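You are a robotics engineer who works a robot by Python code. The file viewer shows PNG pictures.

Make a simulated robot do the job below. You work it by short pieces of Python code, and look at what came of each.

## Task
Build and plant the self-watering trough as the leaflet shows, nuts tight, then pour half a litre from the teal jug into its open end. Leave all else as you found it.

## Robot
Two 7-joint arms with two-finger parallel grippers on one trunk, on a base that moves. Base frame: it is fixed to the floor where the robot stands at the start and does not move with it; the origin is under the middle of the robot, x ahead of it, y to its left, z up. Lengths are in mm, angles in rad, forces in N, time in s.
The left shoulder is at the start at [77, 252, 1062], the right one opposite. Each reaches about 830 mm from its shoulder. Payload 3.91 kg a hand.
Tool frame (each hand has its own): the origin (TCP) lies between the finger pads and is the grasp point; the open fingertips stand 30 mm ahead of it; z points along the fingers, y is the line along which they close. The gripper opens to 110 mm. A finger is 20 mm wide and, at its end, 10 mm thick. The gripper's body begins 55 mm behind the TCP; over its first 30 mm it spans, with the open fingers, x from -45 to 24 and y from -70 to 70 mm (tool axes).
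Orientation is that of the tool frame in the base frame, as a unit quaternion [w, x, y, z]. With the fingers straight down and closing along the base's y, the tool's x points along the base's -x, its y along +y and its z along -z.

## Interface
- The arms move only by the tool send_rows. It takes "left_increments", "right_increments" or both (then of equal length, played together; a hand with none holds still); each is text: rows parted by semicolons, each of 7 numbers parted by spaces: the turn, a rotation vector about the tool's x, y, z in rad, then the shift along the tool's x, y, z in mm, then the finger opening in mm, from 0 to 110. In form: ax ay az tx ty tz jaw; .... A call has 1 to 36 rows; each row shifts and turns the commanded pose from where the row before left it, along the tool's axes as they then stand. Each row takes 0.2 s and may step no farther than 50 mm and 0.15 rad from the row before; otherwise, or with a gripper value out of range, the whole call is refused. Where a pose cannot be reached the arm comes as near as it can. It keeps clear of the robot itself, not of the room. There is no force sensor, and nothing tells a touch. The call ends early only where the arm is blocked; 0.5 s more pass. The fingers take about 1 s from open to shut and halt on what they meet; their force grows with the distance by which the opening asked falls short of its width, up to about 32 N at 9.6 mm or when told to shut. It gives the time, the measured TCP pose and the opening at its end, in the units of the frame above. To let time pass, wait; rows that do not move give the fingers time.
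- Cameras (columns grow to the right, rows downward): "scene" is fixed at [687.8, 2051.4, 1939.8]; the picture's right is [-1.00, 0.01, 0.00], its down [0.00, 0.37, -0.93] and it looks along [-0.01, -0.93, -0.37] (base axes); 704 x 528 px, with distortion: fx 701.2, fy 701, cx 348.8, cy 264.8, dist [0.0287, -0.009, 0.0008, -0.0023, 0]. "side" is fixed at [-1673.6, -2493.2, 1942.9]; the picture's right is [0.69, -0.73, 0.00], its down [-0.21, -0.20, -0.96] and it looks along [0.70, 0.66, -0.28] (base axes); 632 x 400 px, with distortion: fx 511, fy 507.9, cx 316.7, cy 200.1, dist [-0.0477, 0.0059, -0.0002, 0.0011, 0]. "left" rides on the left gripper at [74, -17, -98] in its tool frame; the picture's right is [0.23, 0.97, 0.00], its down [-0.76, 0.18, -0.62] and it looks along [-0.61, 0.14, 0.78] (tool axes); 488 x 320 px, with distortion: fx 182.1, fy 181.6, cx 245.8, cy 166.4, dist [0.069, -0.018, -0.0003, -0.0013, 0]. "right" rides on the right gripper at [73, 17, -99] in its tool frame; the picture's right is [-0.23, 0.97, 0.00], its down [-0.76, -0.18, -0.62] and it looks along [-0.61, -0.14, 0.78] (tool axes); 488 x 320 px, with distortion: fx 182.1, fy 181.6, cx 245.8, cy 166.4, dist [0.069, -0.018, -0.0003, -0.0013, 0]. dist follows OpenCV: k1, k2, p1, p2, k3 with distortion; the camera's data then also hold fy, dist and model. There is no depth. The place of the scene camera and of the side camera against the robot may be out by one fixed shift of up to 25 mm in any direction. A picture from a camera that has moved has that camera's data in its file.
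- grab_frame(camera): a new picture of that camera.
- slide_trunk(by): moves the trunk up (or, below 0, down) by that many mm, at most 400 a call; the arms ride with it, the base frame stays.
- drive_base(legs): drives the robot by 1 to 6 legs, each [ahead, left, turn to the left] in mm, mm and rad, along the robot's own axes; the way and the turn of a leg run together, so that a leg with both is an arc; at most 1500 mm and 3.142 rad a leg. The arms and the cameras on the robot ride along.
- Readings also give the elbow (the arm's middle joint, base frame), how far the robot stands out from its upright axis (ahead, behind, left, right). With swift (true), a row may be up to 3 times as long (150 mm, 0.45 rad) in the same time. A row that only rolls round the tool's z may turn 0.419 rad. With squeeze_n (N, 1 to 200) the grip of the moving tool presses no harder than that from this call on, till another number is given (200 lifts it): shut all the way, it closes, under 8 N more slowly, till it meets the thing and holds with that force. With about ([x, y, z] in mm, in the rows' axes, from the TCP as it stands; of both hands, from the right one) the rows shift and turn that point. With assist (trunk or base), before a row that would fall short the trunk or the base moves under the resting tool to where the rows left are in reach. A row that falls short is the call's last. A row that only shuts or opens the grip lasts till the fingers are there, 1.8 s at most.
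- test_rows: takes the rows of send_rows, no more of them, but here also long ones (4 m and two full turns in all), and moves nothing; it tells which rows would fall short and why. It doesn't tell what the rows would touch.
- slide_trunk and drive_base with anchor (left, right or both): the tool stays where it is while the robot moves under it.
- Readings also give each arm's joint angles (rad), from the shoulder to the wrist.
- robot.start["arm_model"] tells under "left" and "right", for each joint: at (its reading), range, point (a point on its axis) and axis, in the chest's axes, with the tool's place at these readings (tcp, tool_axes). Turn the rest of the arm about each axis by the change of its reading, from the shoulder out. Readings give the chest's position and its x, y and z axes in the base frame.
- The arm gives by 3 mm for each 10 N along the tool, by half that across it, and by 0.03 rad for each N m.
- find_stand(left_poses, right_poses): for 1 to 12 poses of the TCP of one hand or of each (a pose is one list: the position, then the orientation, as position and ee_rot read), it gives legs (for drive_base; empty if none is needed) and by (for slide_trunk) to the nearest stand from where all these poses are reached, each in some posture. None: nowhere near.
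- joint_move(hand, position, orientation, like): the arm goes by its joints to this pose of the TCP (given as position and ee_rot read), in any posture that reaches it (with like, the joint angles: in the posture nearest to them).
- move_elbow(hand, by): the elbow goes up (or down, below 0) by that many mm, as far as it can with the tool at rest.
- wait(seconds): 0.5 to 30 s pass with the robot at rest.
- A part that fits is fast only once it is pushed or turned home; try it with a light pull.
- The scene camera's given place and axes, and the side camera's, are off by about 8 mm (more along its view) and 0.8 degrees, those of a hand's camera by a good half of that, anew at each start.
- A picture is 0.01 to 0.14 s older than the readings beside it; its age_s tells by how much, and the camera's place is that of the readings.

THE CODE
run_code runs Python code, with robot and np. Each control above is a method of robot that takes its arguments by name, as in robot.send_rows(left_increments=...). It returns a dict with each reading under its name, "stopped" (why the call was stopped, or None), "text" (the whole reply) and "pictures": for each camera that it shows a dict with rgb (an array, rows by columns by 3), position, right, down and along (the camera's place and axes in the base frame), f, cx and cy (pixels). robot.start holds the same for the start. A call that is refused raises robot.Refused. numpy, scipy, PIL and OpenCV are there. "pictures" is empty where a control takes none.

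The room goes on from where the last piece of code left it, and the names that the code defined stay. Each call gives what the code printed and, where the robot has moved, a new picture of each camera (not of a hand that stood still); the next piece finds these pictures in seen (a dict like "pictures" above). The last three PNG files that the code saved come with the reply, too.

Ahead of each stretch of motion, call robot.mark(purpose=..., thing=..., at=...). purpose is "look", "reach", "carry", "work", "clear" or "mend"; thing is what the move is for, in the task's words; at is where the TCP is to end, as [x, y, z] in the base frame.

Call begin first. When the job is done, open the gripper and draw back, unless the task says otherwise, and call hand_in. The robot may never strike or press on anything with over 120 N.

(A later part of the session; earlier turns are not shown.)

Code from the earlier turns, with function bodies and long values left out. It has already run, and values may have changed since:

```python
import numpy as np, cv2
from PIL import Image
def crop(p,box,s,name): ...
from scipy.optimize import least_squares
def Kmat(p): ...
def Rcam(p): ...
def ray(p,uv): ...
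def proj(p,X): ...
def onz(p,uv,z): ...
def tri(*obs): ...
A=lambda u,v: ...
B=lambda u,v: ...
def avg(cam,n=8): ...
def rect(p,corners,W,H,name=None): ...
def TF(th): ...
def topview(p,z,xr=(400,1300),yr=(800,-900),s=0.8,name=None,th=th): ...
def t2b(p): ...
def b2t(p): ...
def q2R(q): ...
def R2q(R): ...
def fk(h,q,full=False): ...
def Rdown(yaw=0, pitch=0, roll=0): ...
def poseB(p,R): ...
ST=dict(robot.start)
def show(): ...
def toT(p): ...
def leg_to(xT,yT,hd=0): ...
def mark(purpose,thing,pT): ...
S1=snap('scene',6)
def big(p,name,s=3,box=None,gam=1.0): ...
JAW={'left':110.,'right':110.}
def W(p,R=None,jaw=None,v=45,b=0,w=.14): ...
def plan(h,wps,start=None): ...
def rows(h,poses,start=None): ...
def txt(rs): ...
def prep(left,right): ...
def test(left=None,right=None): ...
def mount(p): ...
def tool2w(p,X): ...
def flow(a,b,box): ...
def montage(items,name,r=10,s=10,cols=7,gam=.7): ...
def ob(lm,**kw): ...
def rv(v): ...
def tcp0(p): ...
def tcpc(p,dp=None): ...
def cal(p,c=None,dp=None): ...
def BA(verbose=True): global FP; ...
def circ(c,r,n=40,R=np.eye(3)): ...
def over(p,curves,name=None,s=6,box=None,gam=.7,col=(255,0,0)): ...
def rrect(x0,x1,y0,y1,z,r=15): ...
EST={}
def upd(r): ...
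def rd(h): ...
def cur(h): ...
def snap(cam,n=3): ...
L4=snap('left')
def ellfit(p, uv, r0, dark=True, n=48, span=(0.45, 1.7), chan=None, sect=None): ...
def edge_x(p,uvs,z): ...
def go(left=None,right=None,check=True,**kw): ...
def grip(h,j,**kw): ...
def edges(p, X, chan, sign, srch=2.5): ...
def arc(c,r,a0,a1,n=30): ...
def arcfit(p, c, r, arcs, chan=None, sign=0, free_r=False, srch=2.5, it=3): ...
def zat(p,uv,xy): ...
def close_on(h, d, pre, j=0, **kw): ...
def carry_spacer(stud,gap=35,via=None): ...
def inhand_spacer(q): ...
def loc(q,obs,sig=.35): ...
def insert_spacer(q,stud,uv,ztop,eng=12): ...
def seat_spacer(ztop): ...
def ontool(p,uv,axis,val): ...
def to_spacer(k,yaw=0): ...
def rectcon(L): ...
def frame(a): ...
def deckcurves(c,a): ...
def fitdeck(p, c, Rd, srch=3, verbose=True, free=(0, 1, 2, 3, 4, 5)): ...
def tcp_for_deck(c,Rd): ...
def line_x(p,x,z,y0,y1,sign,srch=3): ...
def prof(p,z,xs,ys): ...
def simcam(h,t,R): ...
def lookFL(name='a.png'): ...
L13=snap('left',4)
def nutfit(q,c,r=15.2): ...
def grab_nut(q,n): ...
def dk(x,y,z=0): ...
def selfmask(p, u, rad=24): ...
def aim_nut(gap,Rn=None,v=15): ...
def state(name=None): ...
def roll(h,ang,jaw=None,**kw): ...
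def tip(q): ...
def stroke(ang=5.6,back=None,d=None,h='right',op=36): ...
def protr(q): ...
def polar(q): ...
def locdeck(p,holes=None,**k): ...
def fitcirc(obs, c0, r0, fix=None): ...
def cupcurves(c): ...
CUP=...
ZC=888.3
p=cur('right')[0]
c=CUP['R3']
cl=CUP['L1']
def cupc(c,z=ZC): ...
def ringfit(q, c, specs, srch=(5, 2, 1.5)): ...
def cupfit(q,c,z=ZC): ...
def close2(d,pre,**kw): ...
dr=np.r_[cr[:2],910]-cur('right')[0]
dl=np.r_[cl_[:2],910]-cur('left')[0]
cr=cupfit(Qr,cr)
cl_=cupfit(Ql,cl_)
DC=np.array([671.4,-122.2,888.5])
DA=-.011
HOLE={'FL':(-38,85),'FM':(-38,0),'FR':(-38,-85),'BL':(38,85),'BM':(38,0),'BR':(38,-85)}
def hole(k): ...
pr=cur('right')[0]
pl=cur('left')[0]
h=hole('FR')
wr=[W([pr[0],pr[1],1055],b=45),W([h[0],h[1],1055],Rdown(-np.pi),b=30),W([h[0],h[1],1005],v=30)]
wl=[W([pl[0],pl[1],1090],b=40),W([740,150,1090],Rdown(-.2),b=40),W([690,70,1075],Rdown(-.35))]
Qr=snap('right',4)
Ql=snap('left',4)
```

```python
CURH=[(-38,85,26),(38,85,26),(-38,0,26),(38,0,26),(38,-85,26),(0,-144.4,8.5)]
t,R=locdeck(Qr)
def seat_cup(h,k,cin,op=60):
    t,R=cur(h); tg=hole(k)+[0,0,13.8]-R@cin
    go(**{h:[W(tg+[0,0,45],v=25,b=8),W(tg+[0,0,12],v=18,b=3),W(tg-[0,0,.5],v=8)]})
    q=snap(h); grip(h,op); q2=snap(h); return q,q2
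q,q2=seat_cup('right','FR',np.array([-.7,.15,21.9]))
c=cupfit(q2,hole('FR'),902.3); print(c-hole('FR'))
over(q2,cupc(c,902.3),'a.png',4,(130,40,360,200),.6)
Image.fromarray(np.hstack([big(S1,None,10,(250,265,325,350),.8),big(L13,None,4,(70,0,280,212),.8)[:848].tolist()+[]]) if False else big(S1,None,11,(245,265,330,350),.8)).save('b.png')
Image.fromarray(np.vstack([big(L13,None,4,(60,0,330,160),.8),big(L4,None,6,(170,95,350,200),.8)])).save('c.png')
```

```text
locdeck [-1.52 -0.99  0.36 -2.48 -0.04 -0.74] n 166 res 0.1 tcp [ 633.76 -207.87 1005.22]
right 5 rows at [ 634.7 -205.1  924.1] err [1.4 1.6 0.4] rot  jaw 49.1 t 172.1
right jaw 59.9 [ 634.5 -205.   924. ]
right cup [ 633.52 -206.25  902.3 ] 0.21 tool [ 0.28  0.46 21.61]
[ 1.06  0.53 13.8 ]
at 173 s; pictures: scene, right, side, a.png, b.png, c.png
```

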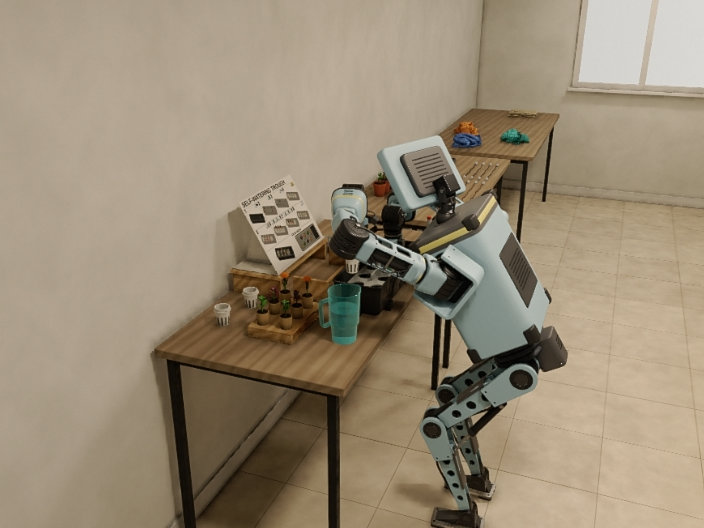

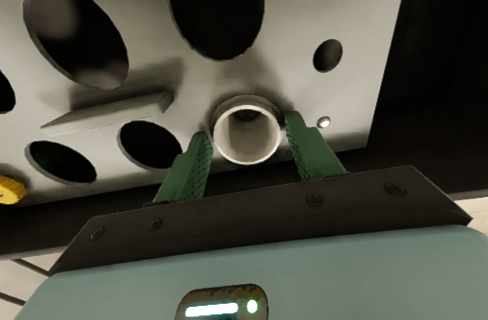

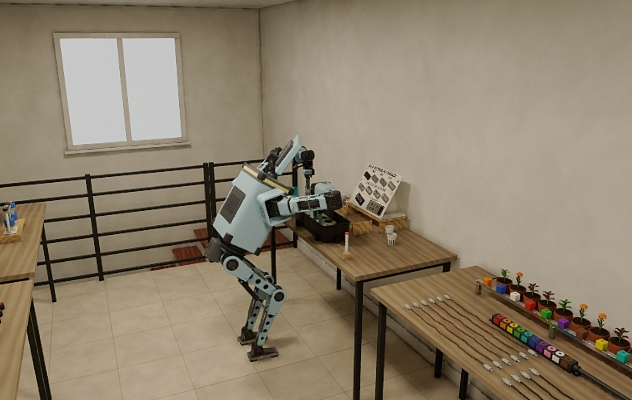

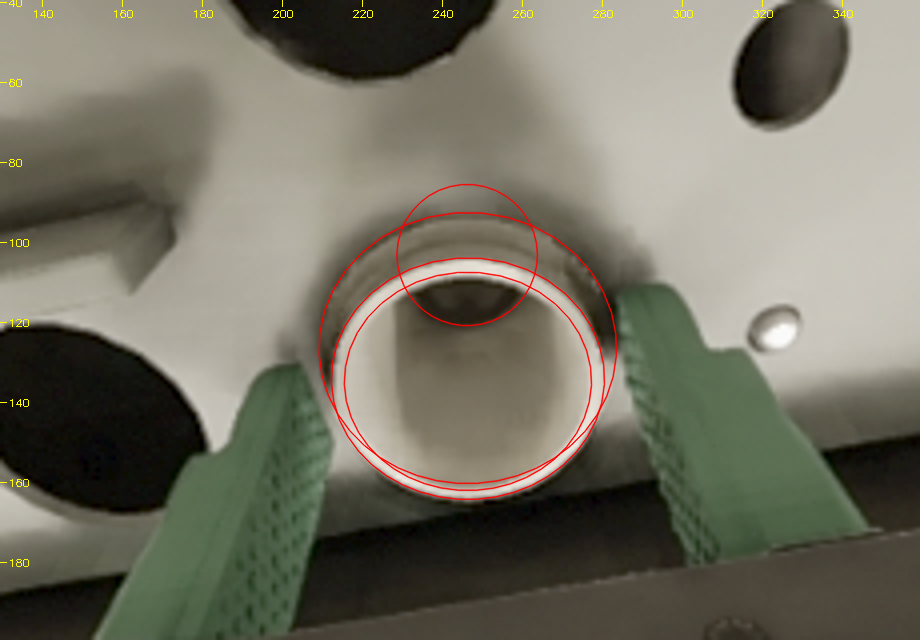

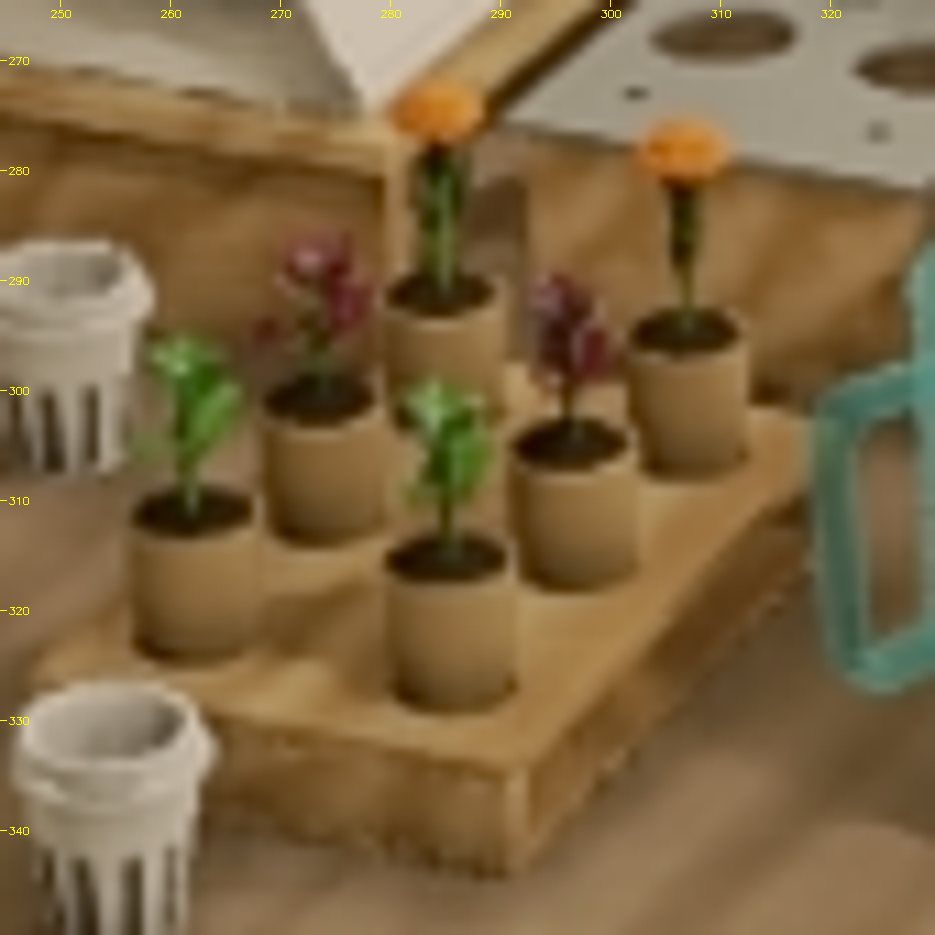

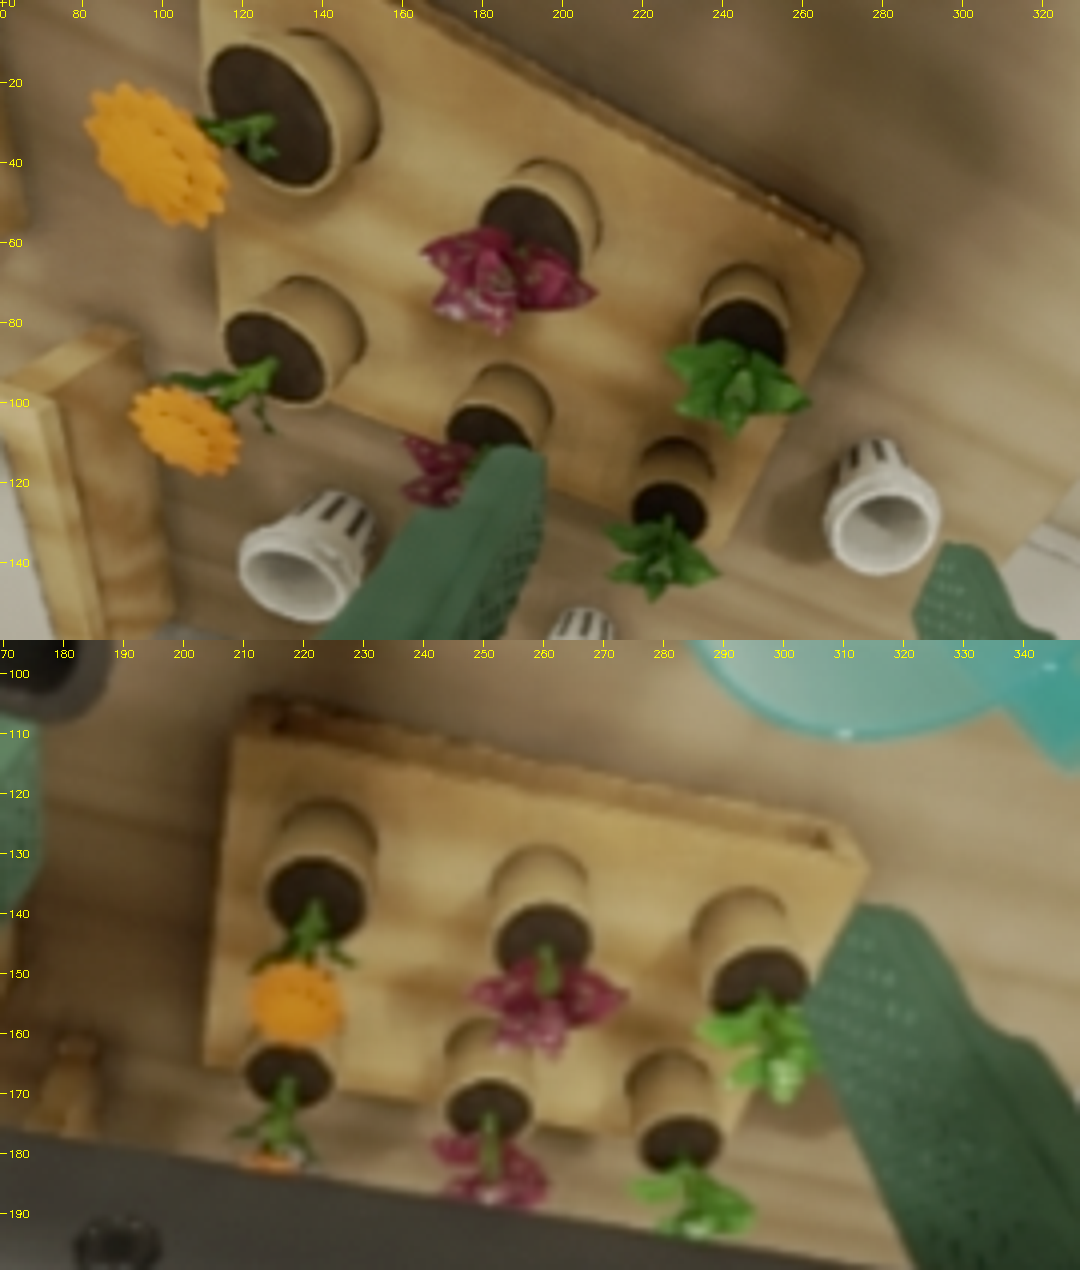

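```python
cS,c13,c4=cal(S1),cal(L13),cal(L4)
PL={}
for n,a,b,c in[('oF',(306.8,294.4),(127,28.5),(222.2,137.5)),('oB',(284.7,291),(128.3,88.5),(217.6,167)),('pF',(296.3,304.8),(192,57.5),(260,144.8)),('pB',(273.7,300.5),(181.5,109),(251,172.7)),('gF',(285,315.2),(244.7,83.5),(296,151.8)),('gB',(262,310.8),(226.7,127.5),(282.7,178.2))]:
    X,e=tri((cS,a),(c13,b),(c4,c)); PL[n]=X; print(n,X,e)
print('orange top',tri((cS,(306.7,277.5)),(c13,(97,38.5)),(c4,(218.8,155.5))),tri((cS,(284.3,274)),(c13,(104.5,107.5))))
for n,uv in(('pF',(295.5,289.5)),('pB',(274,285.7)),('gF',(284,299.3)),('gB',(261,295.3)),('oF',(306.7,275.5))): print(n,zat(S1,uv,PL[n]))
print('tray top',zat(S1,(285.3,329.3),PL['gF']+[0,19,0]))
print('pot R',np.linalg.norm(onz(cS,(279.3,315.2),PL['gF'][2])-onz(cS,(291.3,315.4),PL['gF'][2]))/2,np.linalg.norm(onz(cS,(279.8,326.3),852)-onz(cS,(291.5,326.3),852))/2)
print('leaf tips',onz(c13,(165,62),935),onz(c13,(208,72.5),935),onz(c13,(226,88),935),onz(c13,(262,99),935),onz(c13,(242,108.5),940))
print('flower',[onz(c13,uv,960) for uv in[(81,30),(116,45),(110,56),(91,20)]])
```

```text
oF [826.9 145.5 903.1] [1.7, 0.6, 1.7]
oB [912.7 146.1 902.3] [1.7, 0.6, 1.2]
pF [825.5 230.2 901.6] [2.8, 2.4, 0.5]
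pB [911.7 230.5 902.5] [2.6, 1.4, 1.2]
gF [825.3 315.1 901.8] [3.4, 2.7, 0.8]
gB [911.8 315.5 902.3] [2.5, 0.9, 1.8]
orange top (array([826.4, 145.6, 968.6]), [0.4, 0.7, 1.0]) (array([912.4, 146.3, 969.3]), [0.0, 0.0])
pF [828.45 231.67 959.95]
pB [910.34 229.76 959.98]
gF [828.9  316.98 961.38]
gB [913.56 316.5  961.41]
oF [826.42 145.27 976.49]
tray top [821.23 331.97 860.06]
pot R 19.861685560888994 19.573764003584532
leaf tips [832.38 204.04 935.  ] [819.94 258.68 935.  ] [828.7  288.04 935.  ] [820.75 343.13 935.  ] [845.17 320.86 940.  ]
flower [array([829.89, 126.34, 960.  ]), array([828.65, 159.25, 960.  ]), array([843.92, 152.43, 960.  ]), array([815.42, 137.07, 960.  ])]
at 173 s; pictures: none, as the robot has not moved
```

```python
DC=np.array([672.3,-121.4,888.5]);DA=-.011
pr=cur('right')[0]; h=hole('FL'); FW=120
wr=[W([pr[0],pr[1],1000],b=35),W([CUP['R2'][0]-FW,CUP['R2'][1]-10,1000],Rdown(-4.6),jaw=72,w=.147)]
wl=[W([h[0]+15,h[1]+35,1068],Rdown(-.5),v=20,b=25),W([h[0],h[1],1050],v=20,b=15),W([h[0],h[1],1005],v=20)]
mark('carry','cup',[h[0],h[1],924]); go(left=wl,right=wr)
Qr=snap('right',4);Ql=snap('left',4)
CURH=[(-38,0,26),(38,0,26),(38,85,26),(38,-85,26)]
t,R=locdeck(Ql)
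Image.fromarray(np.vstack([over(Ql,deckcurves(DC,DA),None,3,(0,0,488,200),.6),over(Qr,cupc(CUP['R1'])+cupc(CUP['R2']),None,3,(0,0,488,200),.8)])).save('a.png')
```

```text
left 12 rows at [ 634.9  -36.3 1003.5] err [-0.3 -0.3 -1.5] rot [-6.  6. -2.] jaw 50.0 t 175.8
right 12 rows at [ 886.  -462.7 1001.1] err [ 0.1 -2.3  1.1] rot [-2.  1. -6.] jaw 71.9 t 175.8
locdeck [  1.15   1.63   0.62   0.1   -0.04 -14.02] n 67 res 0.29 tcp [ 636.16  -34.97 1004.65]
at 176 s; pictures: scene, right, left, side, a.png
```

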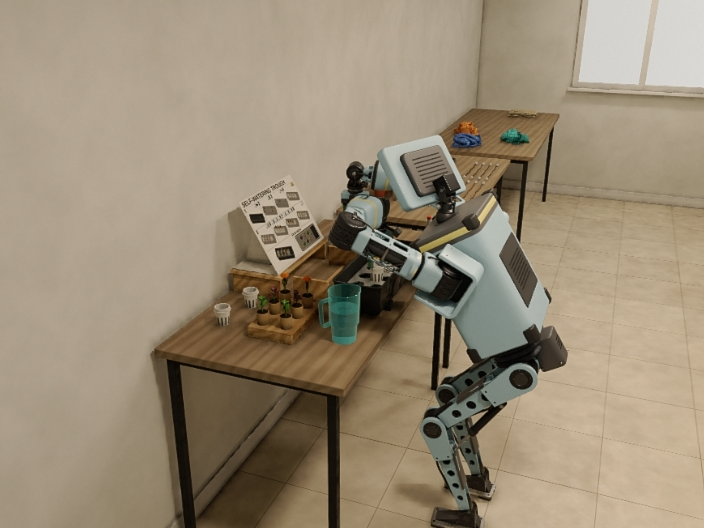

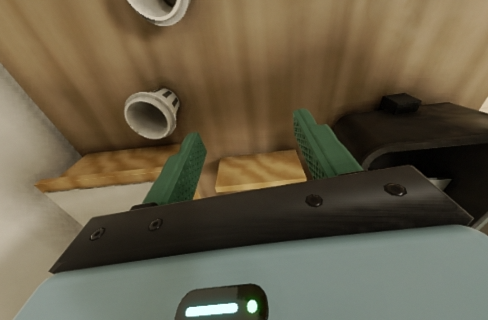

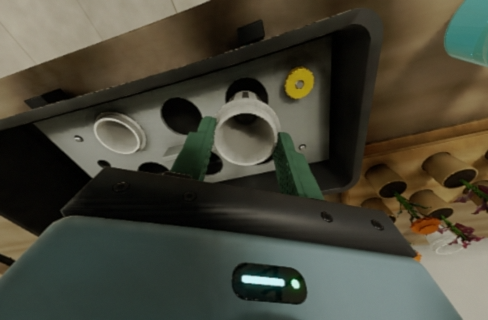

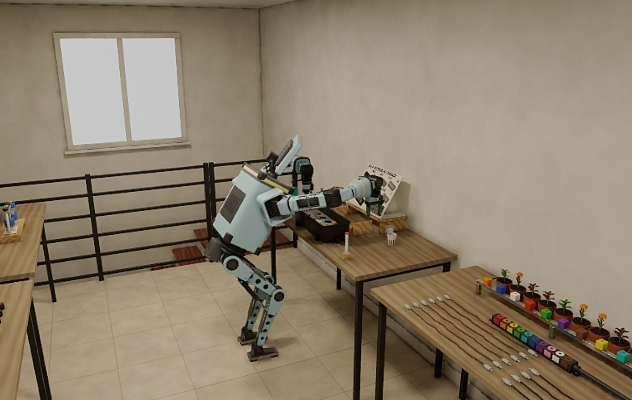

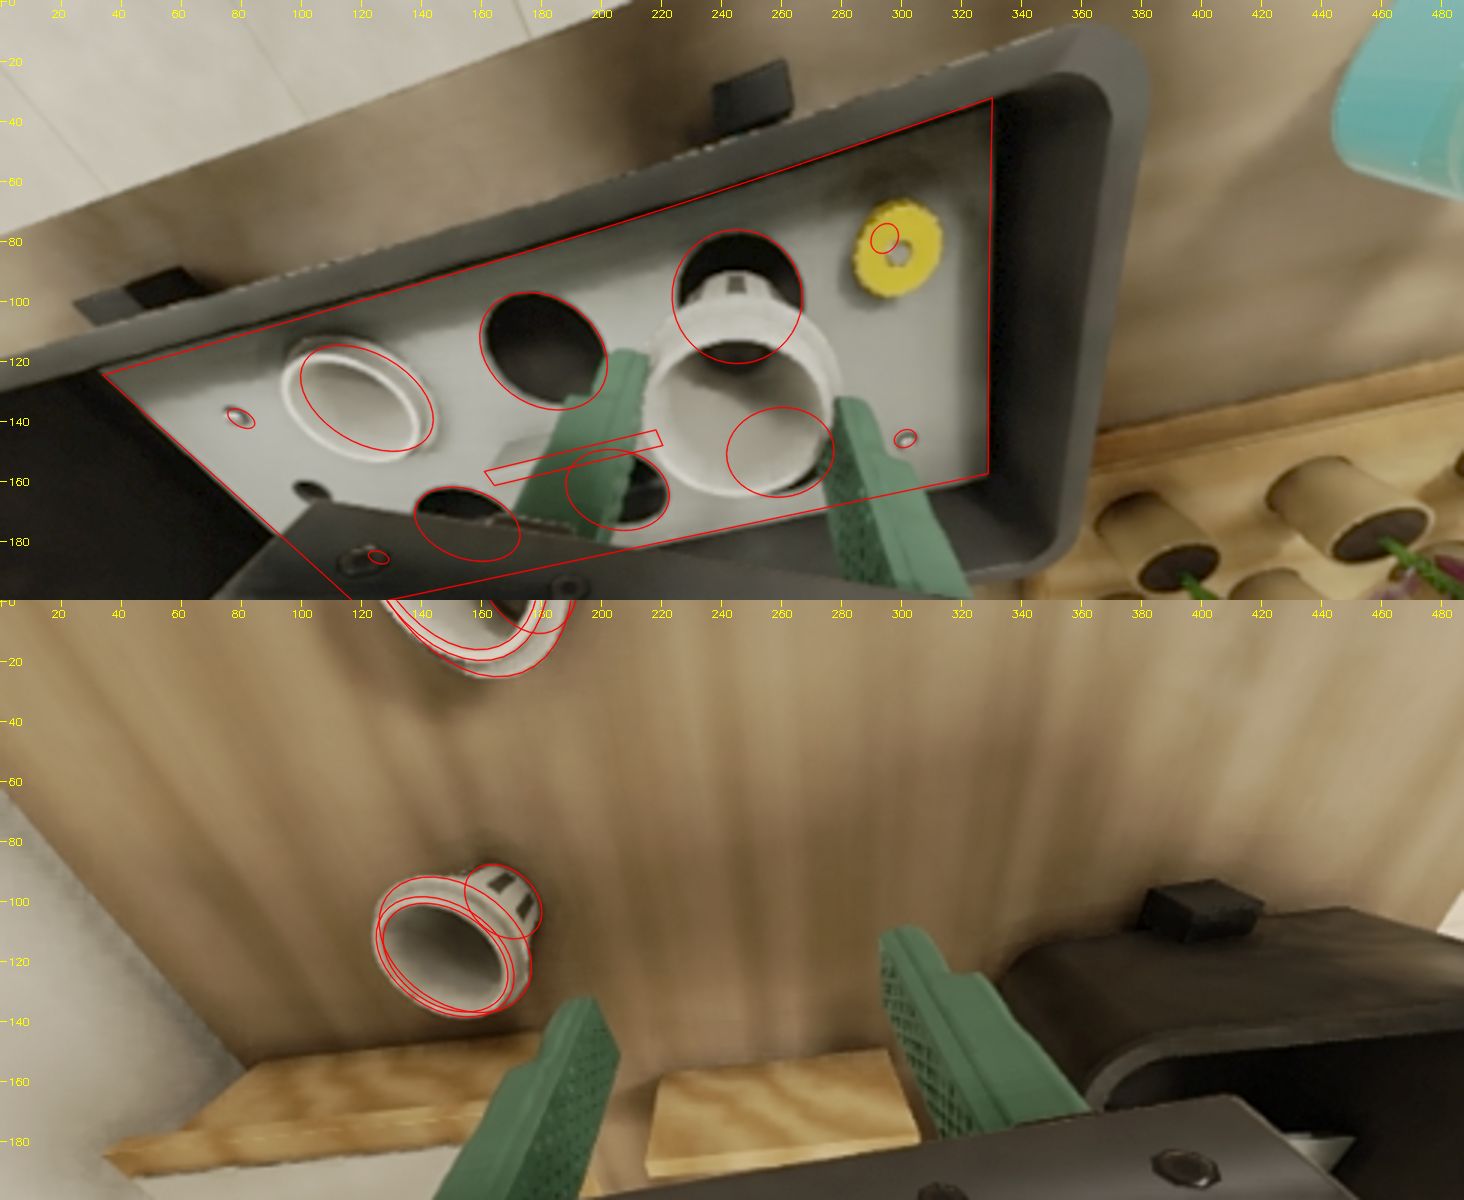

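```python
q,q2=seat_cup('left','FL',np.array([-.2,-.2,22.4]))
c=cupfit(q2,hole('FL'),902.3); print(c-hole('FL'))
over(q2,cupc(c,902.3),'a.png',4,(130,40,360,200),.6)
pl=cur('left')[0]; c=CUP['L3']
mark('reach','cup',[c[0],c[1],910])
go(left=[W([pl[0],pl[1],1040],b=50),W([c[0]-FW,c[1]+5,1045],Rdown(-1.5),jaw=72)])
upd(robot.drive_base(legs=[[FW,0,-.009]]));show()
Qr=snap('right');Ql=snap('left'); cr=cupfit(Qr,CUP['R2']); cl_=cupfit(Ql,CUP['L3'])
Image.fromarray(np.vstack([over(Ql,cupc(cl_)+cupc(CUP['L2']),None,3,(0,0,488,200),.7),over(Qr,cupc(cr),None,3,(0,0,488,200),.8)])).save('b.png')
```

```text
left 5 rows at [634.1 -35.1 924.1] err [-1.2  0.4 -0.1] rot  jaw 50.0 t 177.3
left jaw 59.7 [634.  -34.9 924. ]
left cup [633.89 -35.39 902.3 ] 0.14 tool [ 0.64 -0.46 21.59]
[-1.35  0.6  13.8 ]
left 11 rows at [ 934.7  149.  1043.2] err [ 1.1 -3.2 -1.8] rot [-1.  3.  0.] jaw 71.7 t 181.4
left [1053.7  144.4 1043.2] z [-0.  0. -1.] y [ 1.    0.07 -0.  ] jaw 71.7 q [2.417, 0.211, -1.625, 0.63, 1.735, -1.805, -1.073] elb [ 768.  241. 1158.]
right [1001.2 -465.9 1000.5] z [-0.  0. -1.] y [-0.99 -0.1   0.  ] jaw 71.9 q [2.44, 0.777, -1.742, 1.04, -1.405, 1.724, 1.726] elb [ 699. -518. 1137.]
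base [375.5 -46.4   0. ] -0.001 chest [ 434.  -51. 1076.] t 183.0
right cup [1007.42 -449.63  888.3 ] 0.12 tool [-15.79 -10.06 112.44]
left cup [1051.95  151.02  888.3 ] 0.16 tool [  6.83  -0.66 154.8 ]
at 183 s; pictures: scene, right, left, side, a.png, b.png
```

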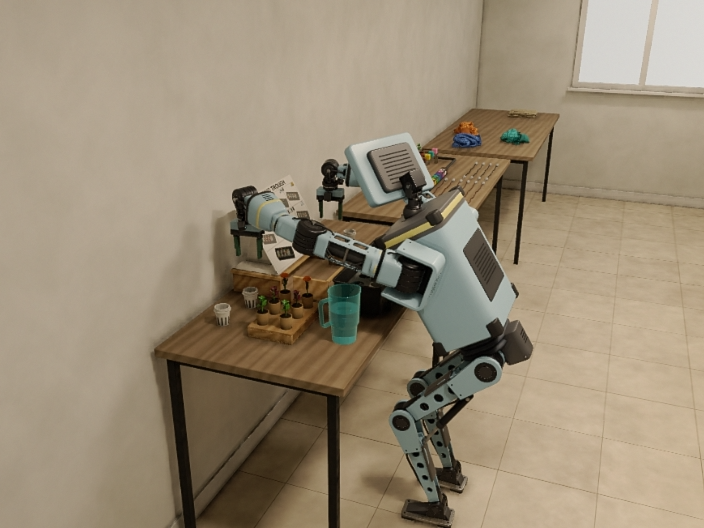

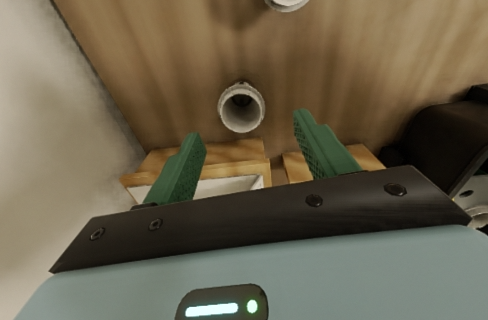

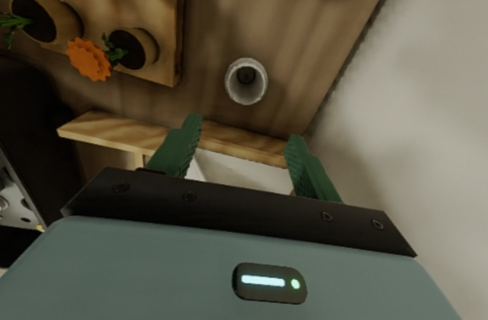

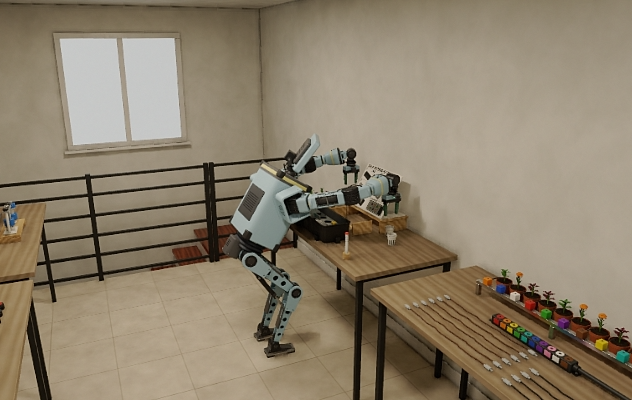

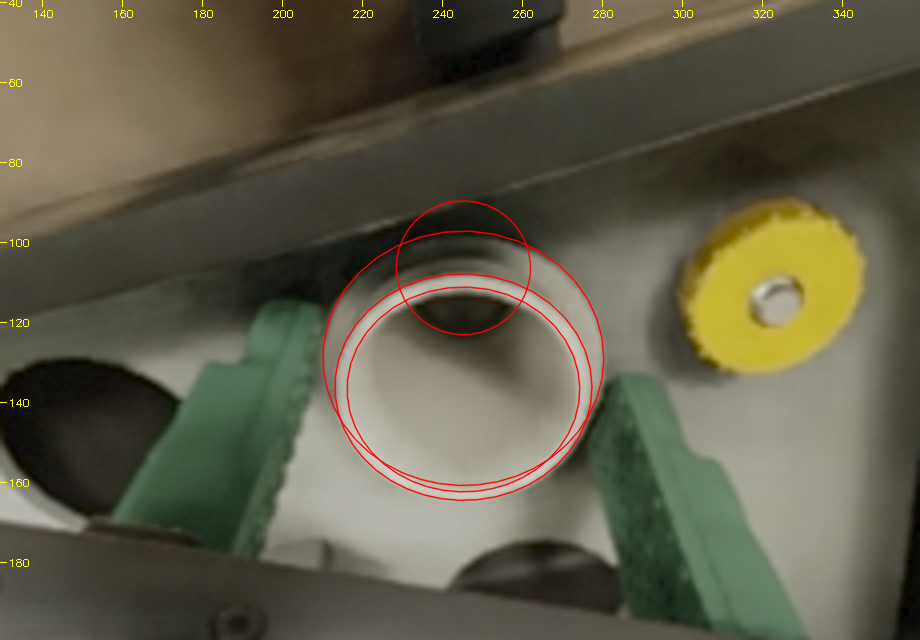

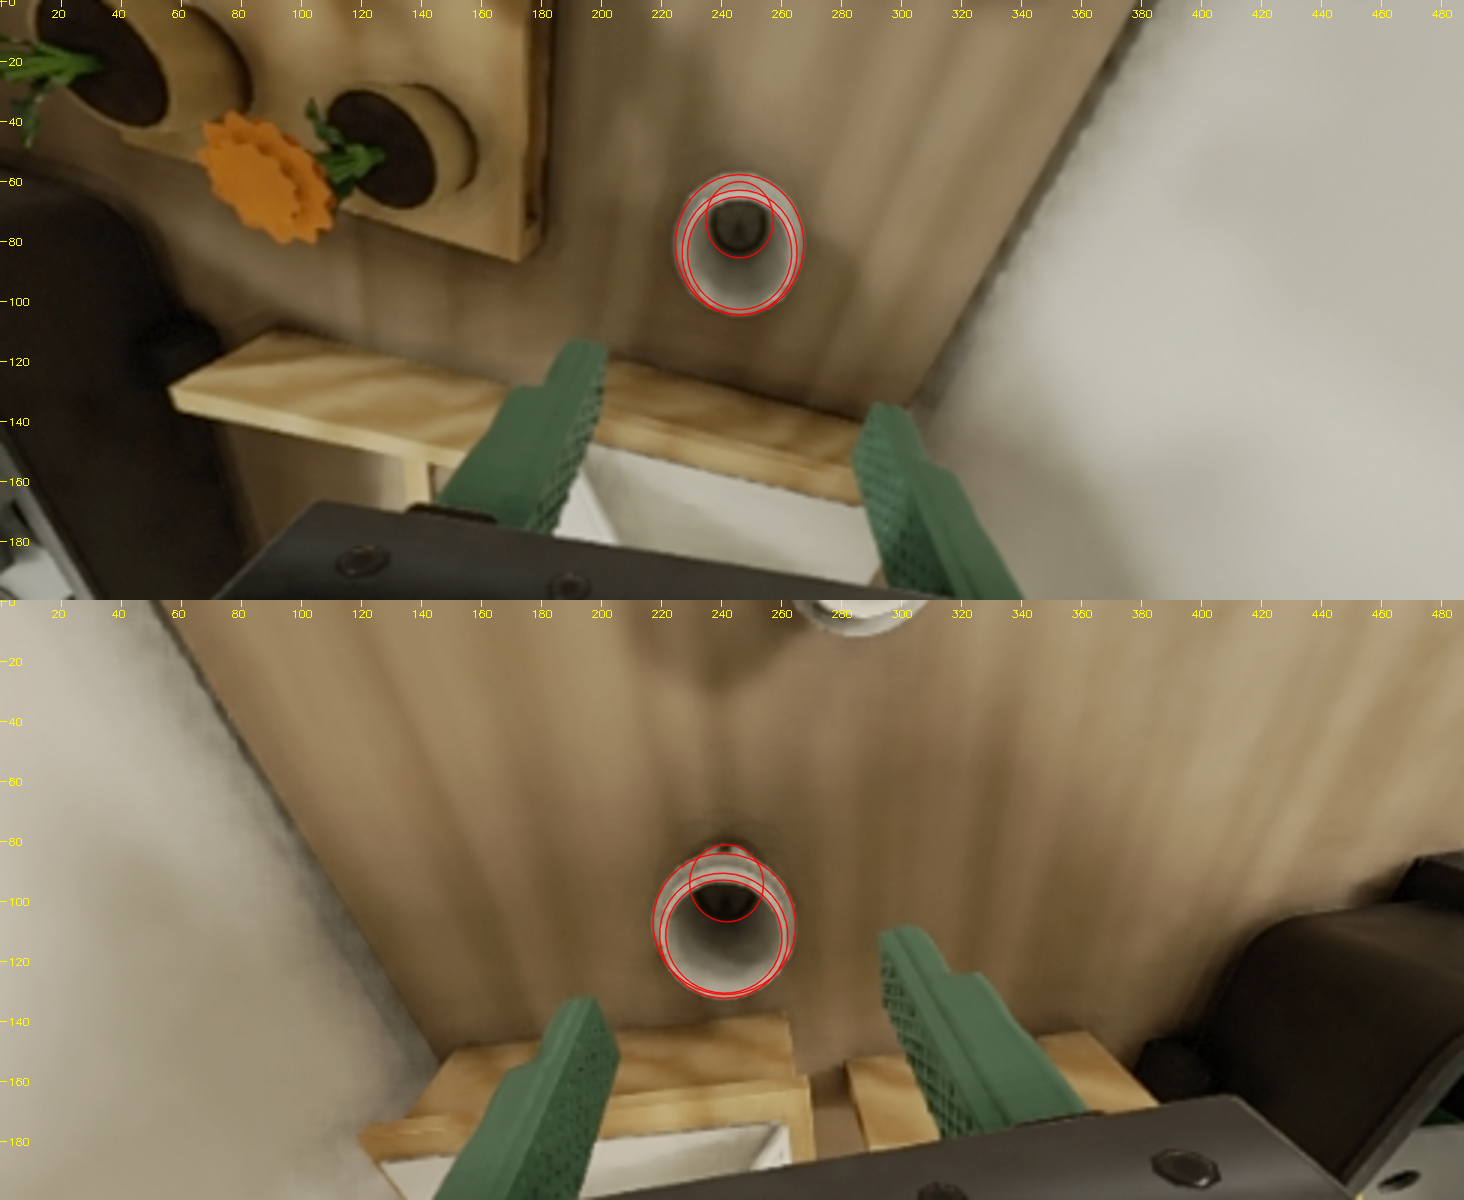

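```python
def grab_cups(cs,look=True):
    go(**{h:[W([c[0],c[1],950],v=35,b=12),W([c[0],c[1],911.5],v=22)] for h,c in cs.items()})
    d={};C={}
    for h,c in cs.items():
        q=snap(h); C[h]=cupfit(q,c); d[h]=np.r_[C[h][:2],910]-cur(h)[0]; assert np.abs(d[h]).max()<8,d
    close2(d,64,squeeze_n=14); ims=[];out={}
    for h in cs:
        q=snap(h); c=cupfit(q,C[h]); t,R=tcpc(q); out[h]=R.T@(c-t); ims.append(over(q,cupc(c),None,4,(170,70,330,200)))
    Image.fromarray(np.hstack(ims)).save('a.png'); return out
CIN=grab_cups({'right':cr,'left':cl_})
```

```text
left 5 rows at [1051.9  150.8  910.9] err [-0.1 -0.2 -0.6] rot  jaw 71.7 t 184.4
right 5 rows at [1007.9 -451.1  910.2] err [ 0.5 -1.5 -1.3] rot  jaw 71.9 t 184.4
right cup [1007.32 -450.43  888.3 ] 0.08 tool [-0.78 -0.13 22.45]
left cup [1052.29  150.73  888.3 ] 0.09 tool [ 0.71  0.18 22.16]
right jaw 48.9 [1007.9 -449.8  910.9]
left jaw 50.0 [1050.3  150.4  911.2]
right cup [1006.61 -449.97  888.3 ] 0.1 tool [ 0.22  0.17 22.95]
left cup [1049.72  151.99  888.3 ] 0.11 tool [ 0.88 -0.39 22.9 ]
at 187 s; pictures: scene, right, left, side, a.png
```

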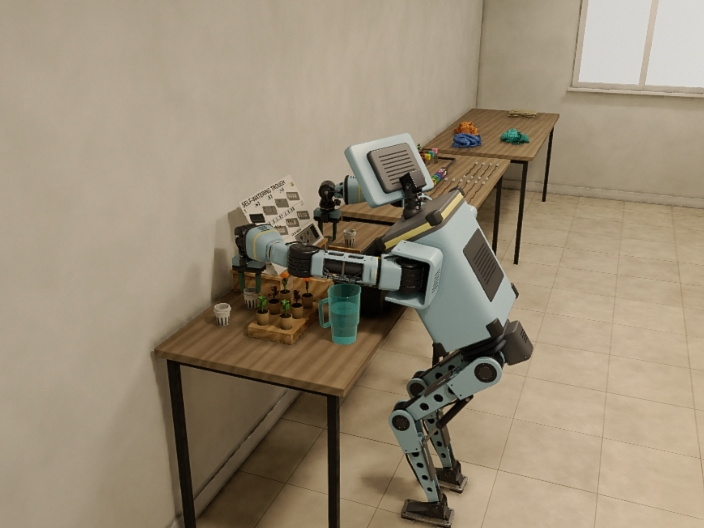

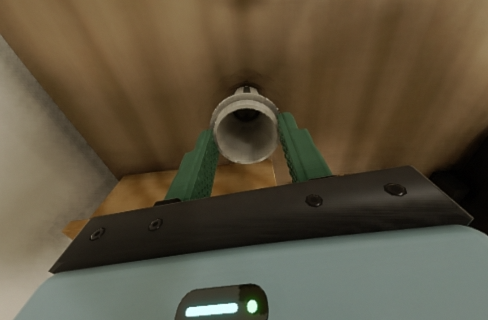

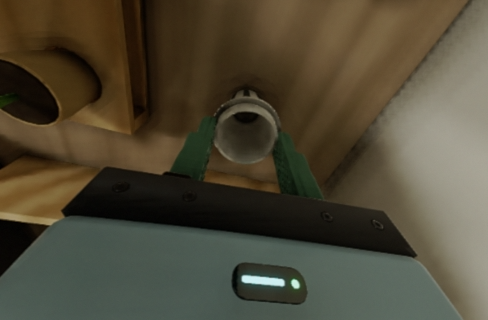

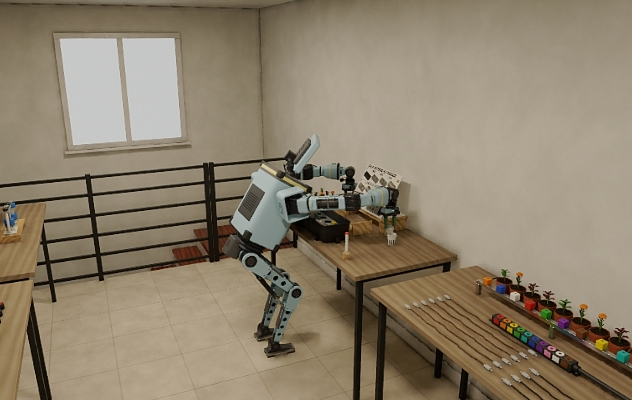

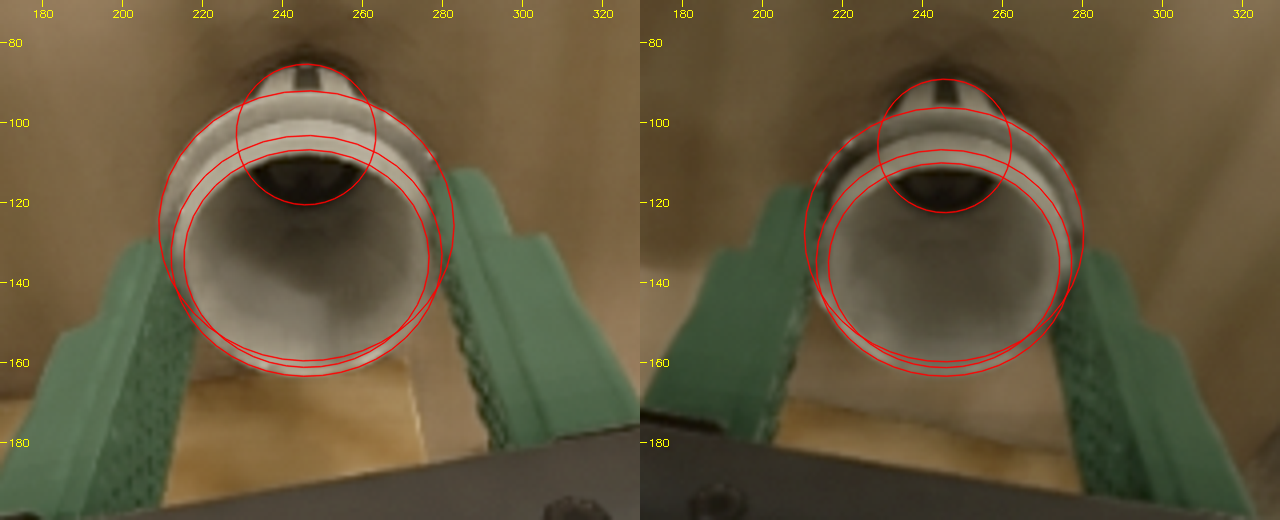

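```python
pr=cur('right')[0];pl=cur('left')[0]; h=hole('BR')
wr=[W([pr[0]-5,pr[1]-3,1050],b=55),W([h[0],h[1],1052],Rdown(-3.64),b=30),W([h[0],h[1],1005],v=30)]
wl=[W([pl[0]-3,pl[1],1000],b=30),W([1005,150,1090],b=30),W([800,120,1090],Rdown(-.5),b=40),W([770,75,1070],Rdown(-.2))]
mark('carry','cup',[h[0],h[1],924]); go(left=wl,right=wr)
Qr=snap('right',4);Ql=snap('left',4)
Image.fromarray(np.vstack([over(q,deckcurves(DC,DA),None,3,(0,0,488,200),.6) for q in(Qr,Ql)])).save('a.png')
def holefit(q,k):
    c,e=ringfit(q,hole(k),[(0,26,115,245,[.3,.3,.4],1)]); print(q['cam'],'hole',k,c,e,'vs model',c-hole(k)); return c
hc=holefit(Qr,'BR')
```

```text
left 14 rows at [ 771.2   77.7 1071.2] err [1.2 2.7 1.2] rot [ 4. -4. -2.] jaw 50.0 t 190.0
right 14 rows at [ 708.9 -204.4 1004.6] err [-0.5  2.4 -0.4] rot [ 4. -0.  1.] jaw 48.9 t 190.0
right hole BR [ 709.71 -206.08  888.5 ] 0.1 vs model [0.34 0.74 0.  ]
at 190 s; pictures: scene, right, left, side, a.png
```

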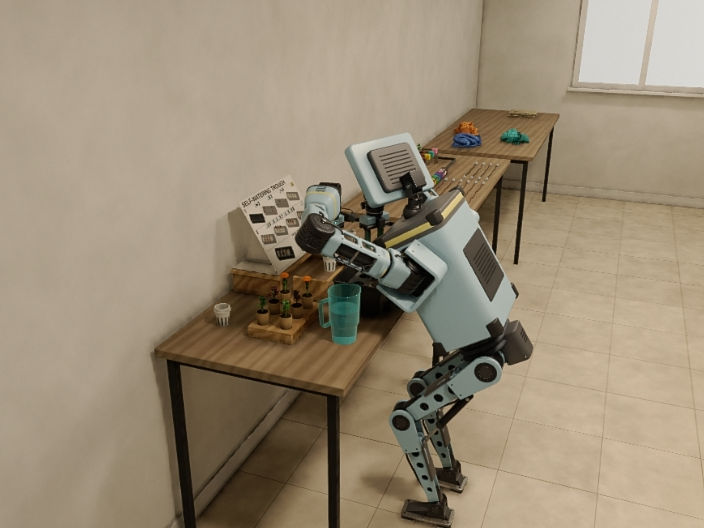

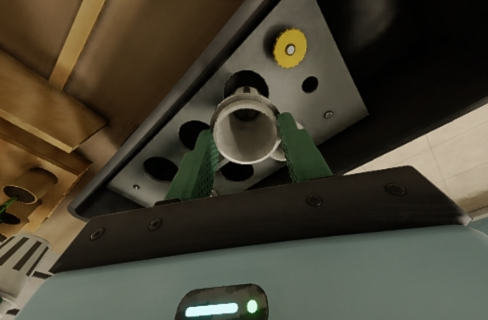

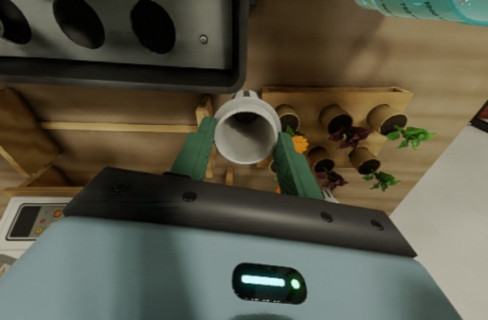

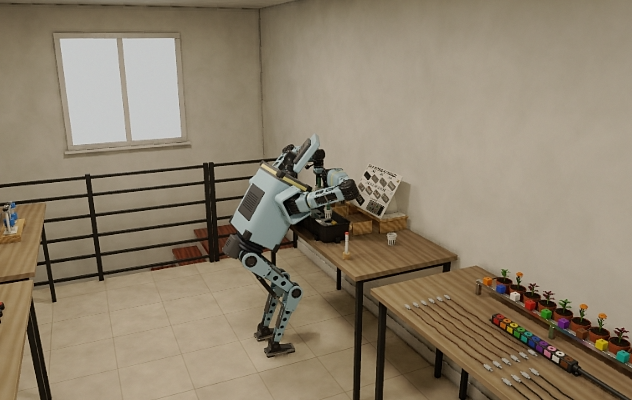

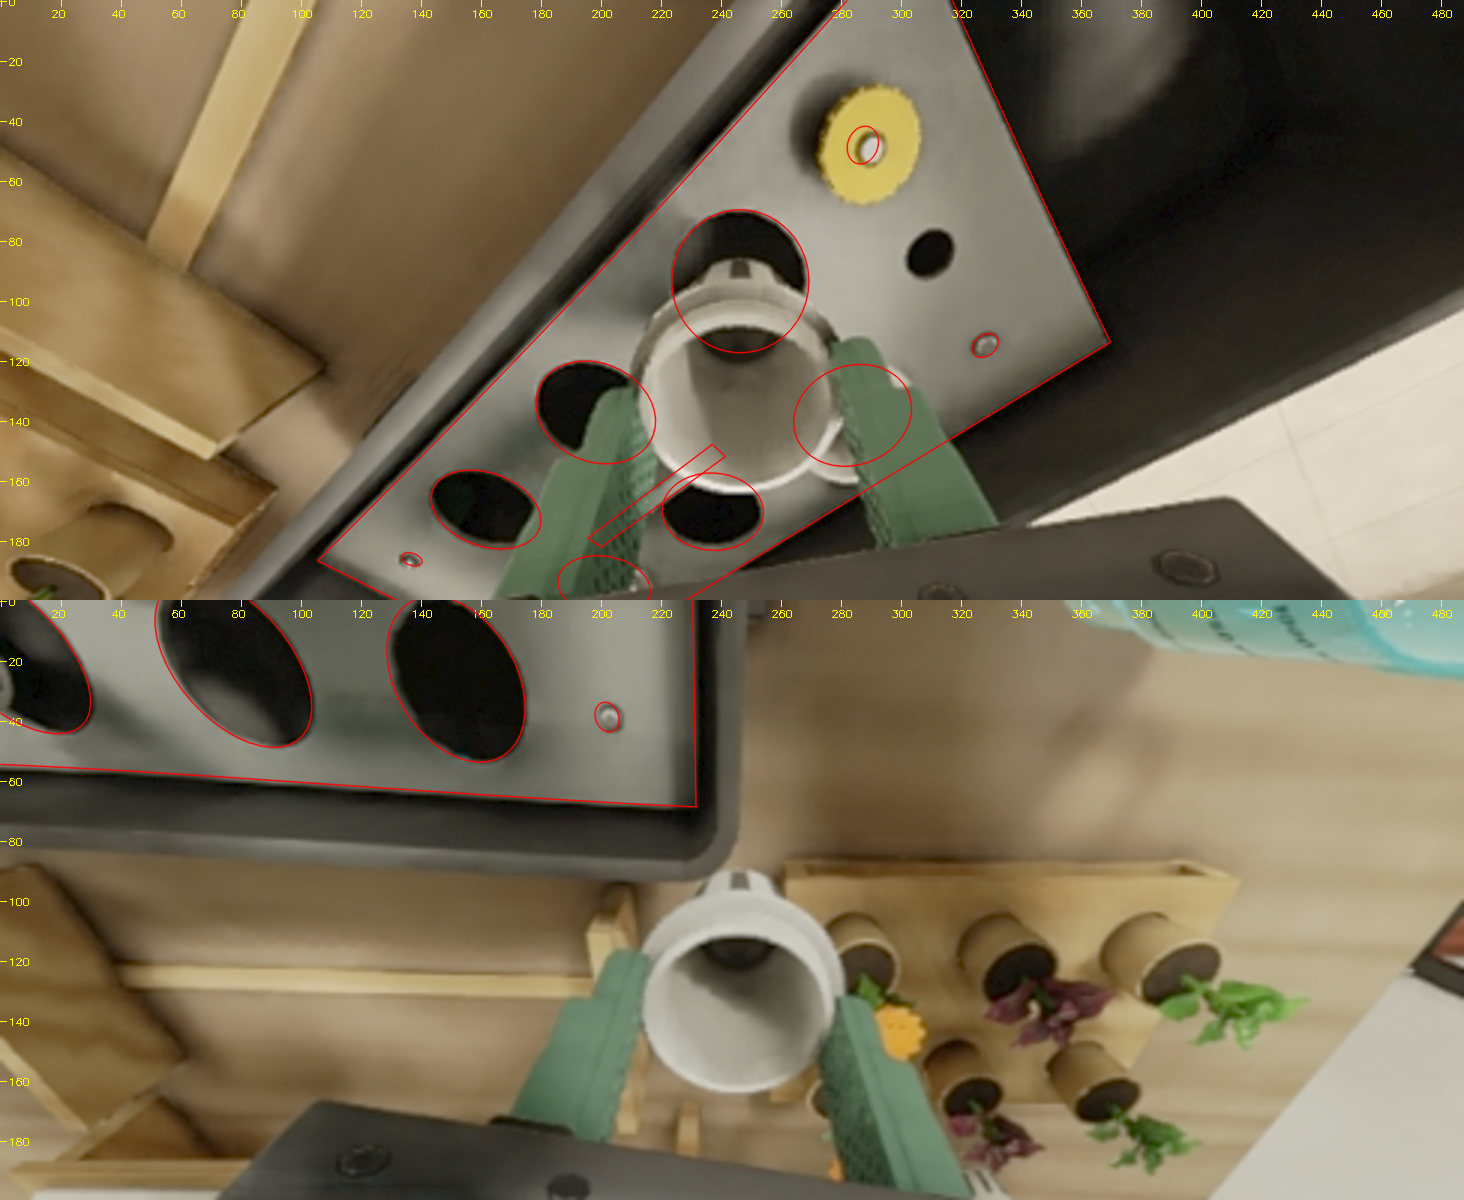

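```python
def seat_cup(h,k,cin,hc,op=60,name='a.png'):
    t,R=cur(h); tg=hc+[0,0,13.8]-R@cin
    go(**{h:[W(tg+[0,0,45],v=25,b=8),W(tg+[0,0,12],v=18,b=3),W(tg-[0,0,.5],v=8)]})
    assert rd(h)[0][2]-tg[2]<4,'cup not down'
    grip(h,op); q2=snap(h); c=cupfit(q2,hc,902.3); print('seated off',c-hc); over(q2,cupc(c,902.3),name,3,(130,40,360,200),.6)
seat_cup('right','BR',CIN['right'],hc)
pr=cur('right')[0]; h=hole('BL'); c=CUP['R1']
wr=[W([pr[0],pr[1],1000],b=35),W([c[0],c[1],1000],Rdown(-3.7),jaw=72,b=25),W([c[0],c[1],965],v=30)]
wl=[W([h[0]+10,h[1]+20,1060],Rdown(0),v=22,b=25),W([h[0],h[1],1045],v=20,b=15),W([h[0],h[1],1005],v=20)]
mark('carry','cup',[h[0],h[1],924]); go(left=wl,right=wr)
Qr=snap('right',4);Ql=snap('left',4); hc=holefit(Ql,'BL'); cr=cupfit(Qr,CUP['R1'])
Image.fromarray(np.vstack([over(Ql,deckcurves(DC,DA),None,3,(0,0,488,200),.6),over(Qr,cupc(cr),None,3,(0,0,488,200),.8)])).save('b.png')
```

```text
right 5 rows at [ 712.5 -205.4  924.9] err [2.9 0.5 0.2] rot  jaw 48.9 t 191.3
right jaw 59.8 [ 712.5 -205.6  924.9]
right cup [ 711.35 -206.8   902.3 ] 0.21 tool [ 0.44  0.37 23.14]
seated off [ 1.64 -0.72 13.8 ]
left 12 rows at [ 709.6  -38.6 1005.2] err [-1.7 -1.8  0.2] rot [-6. -1.  1.] jaw 50.0 t 195.1
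right 12 rows at [ 949.7 -565.6  966.6] err [ 0.6 -2.   1.6] rot [ 0.  2. -2.] jaw 71.9 t 195.1
left hole BL [711.98 -37.21 888.5 ] 0.11 vs model [ 0.74 -0.39  0.  ]
right cup [ 950.5  -563.82  888.3 ] 0.11 tool [ 0.29 -2.71 78.54]
at 195 s; pictures: scene, right, left, side, a.png, b.png
```

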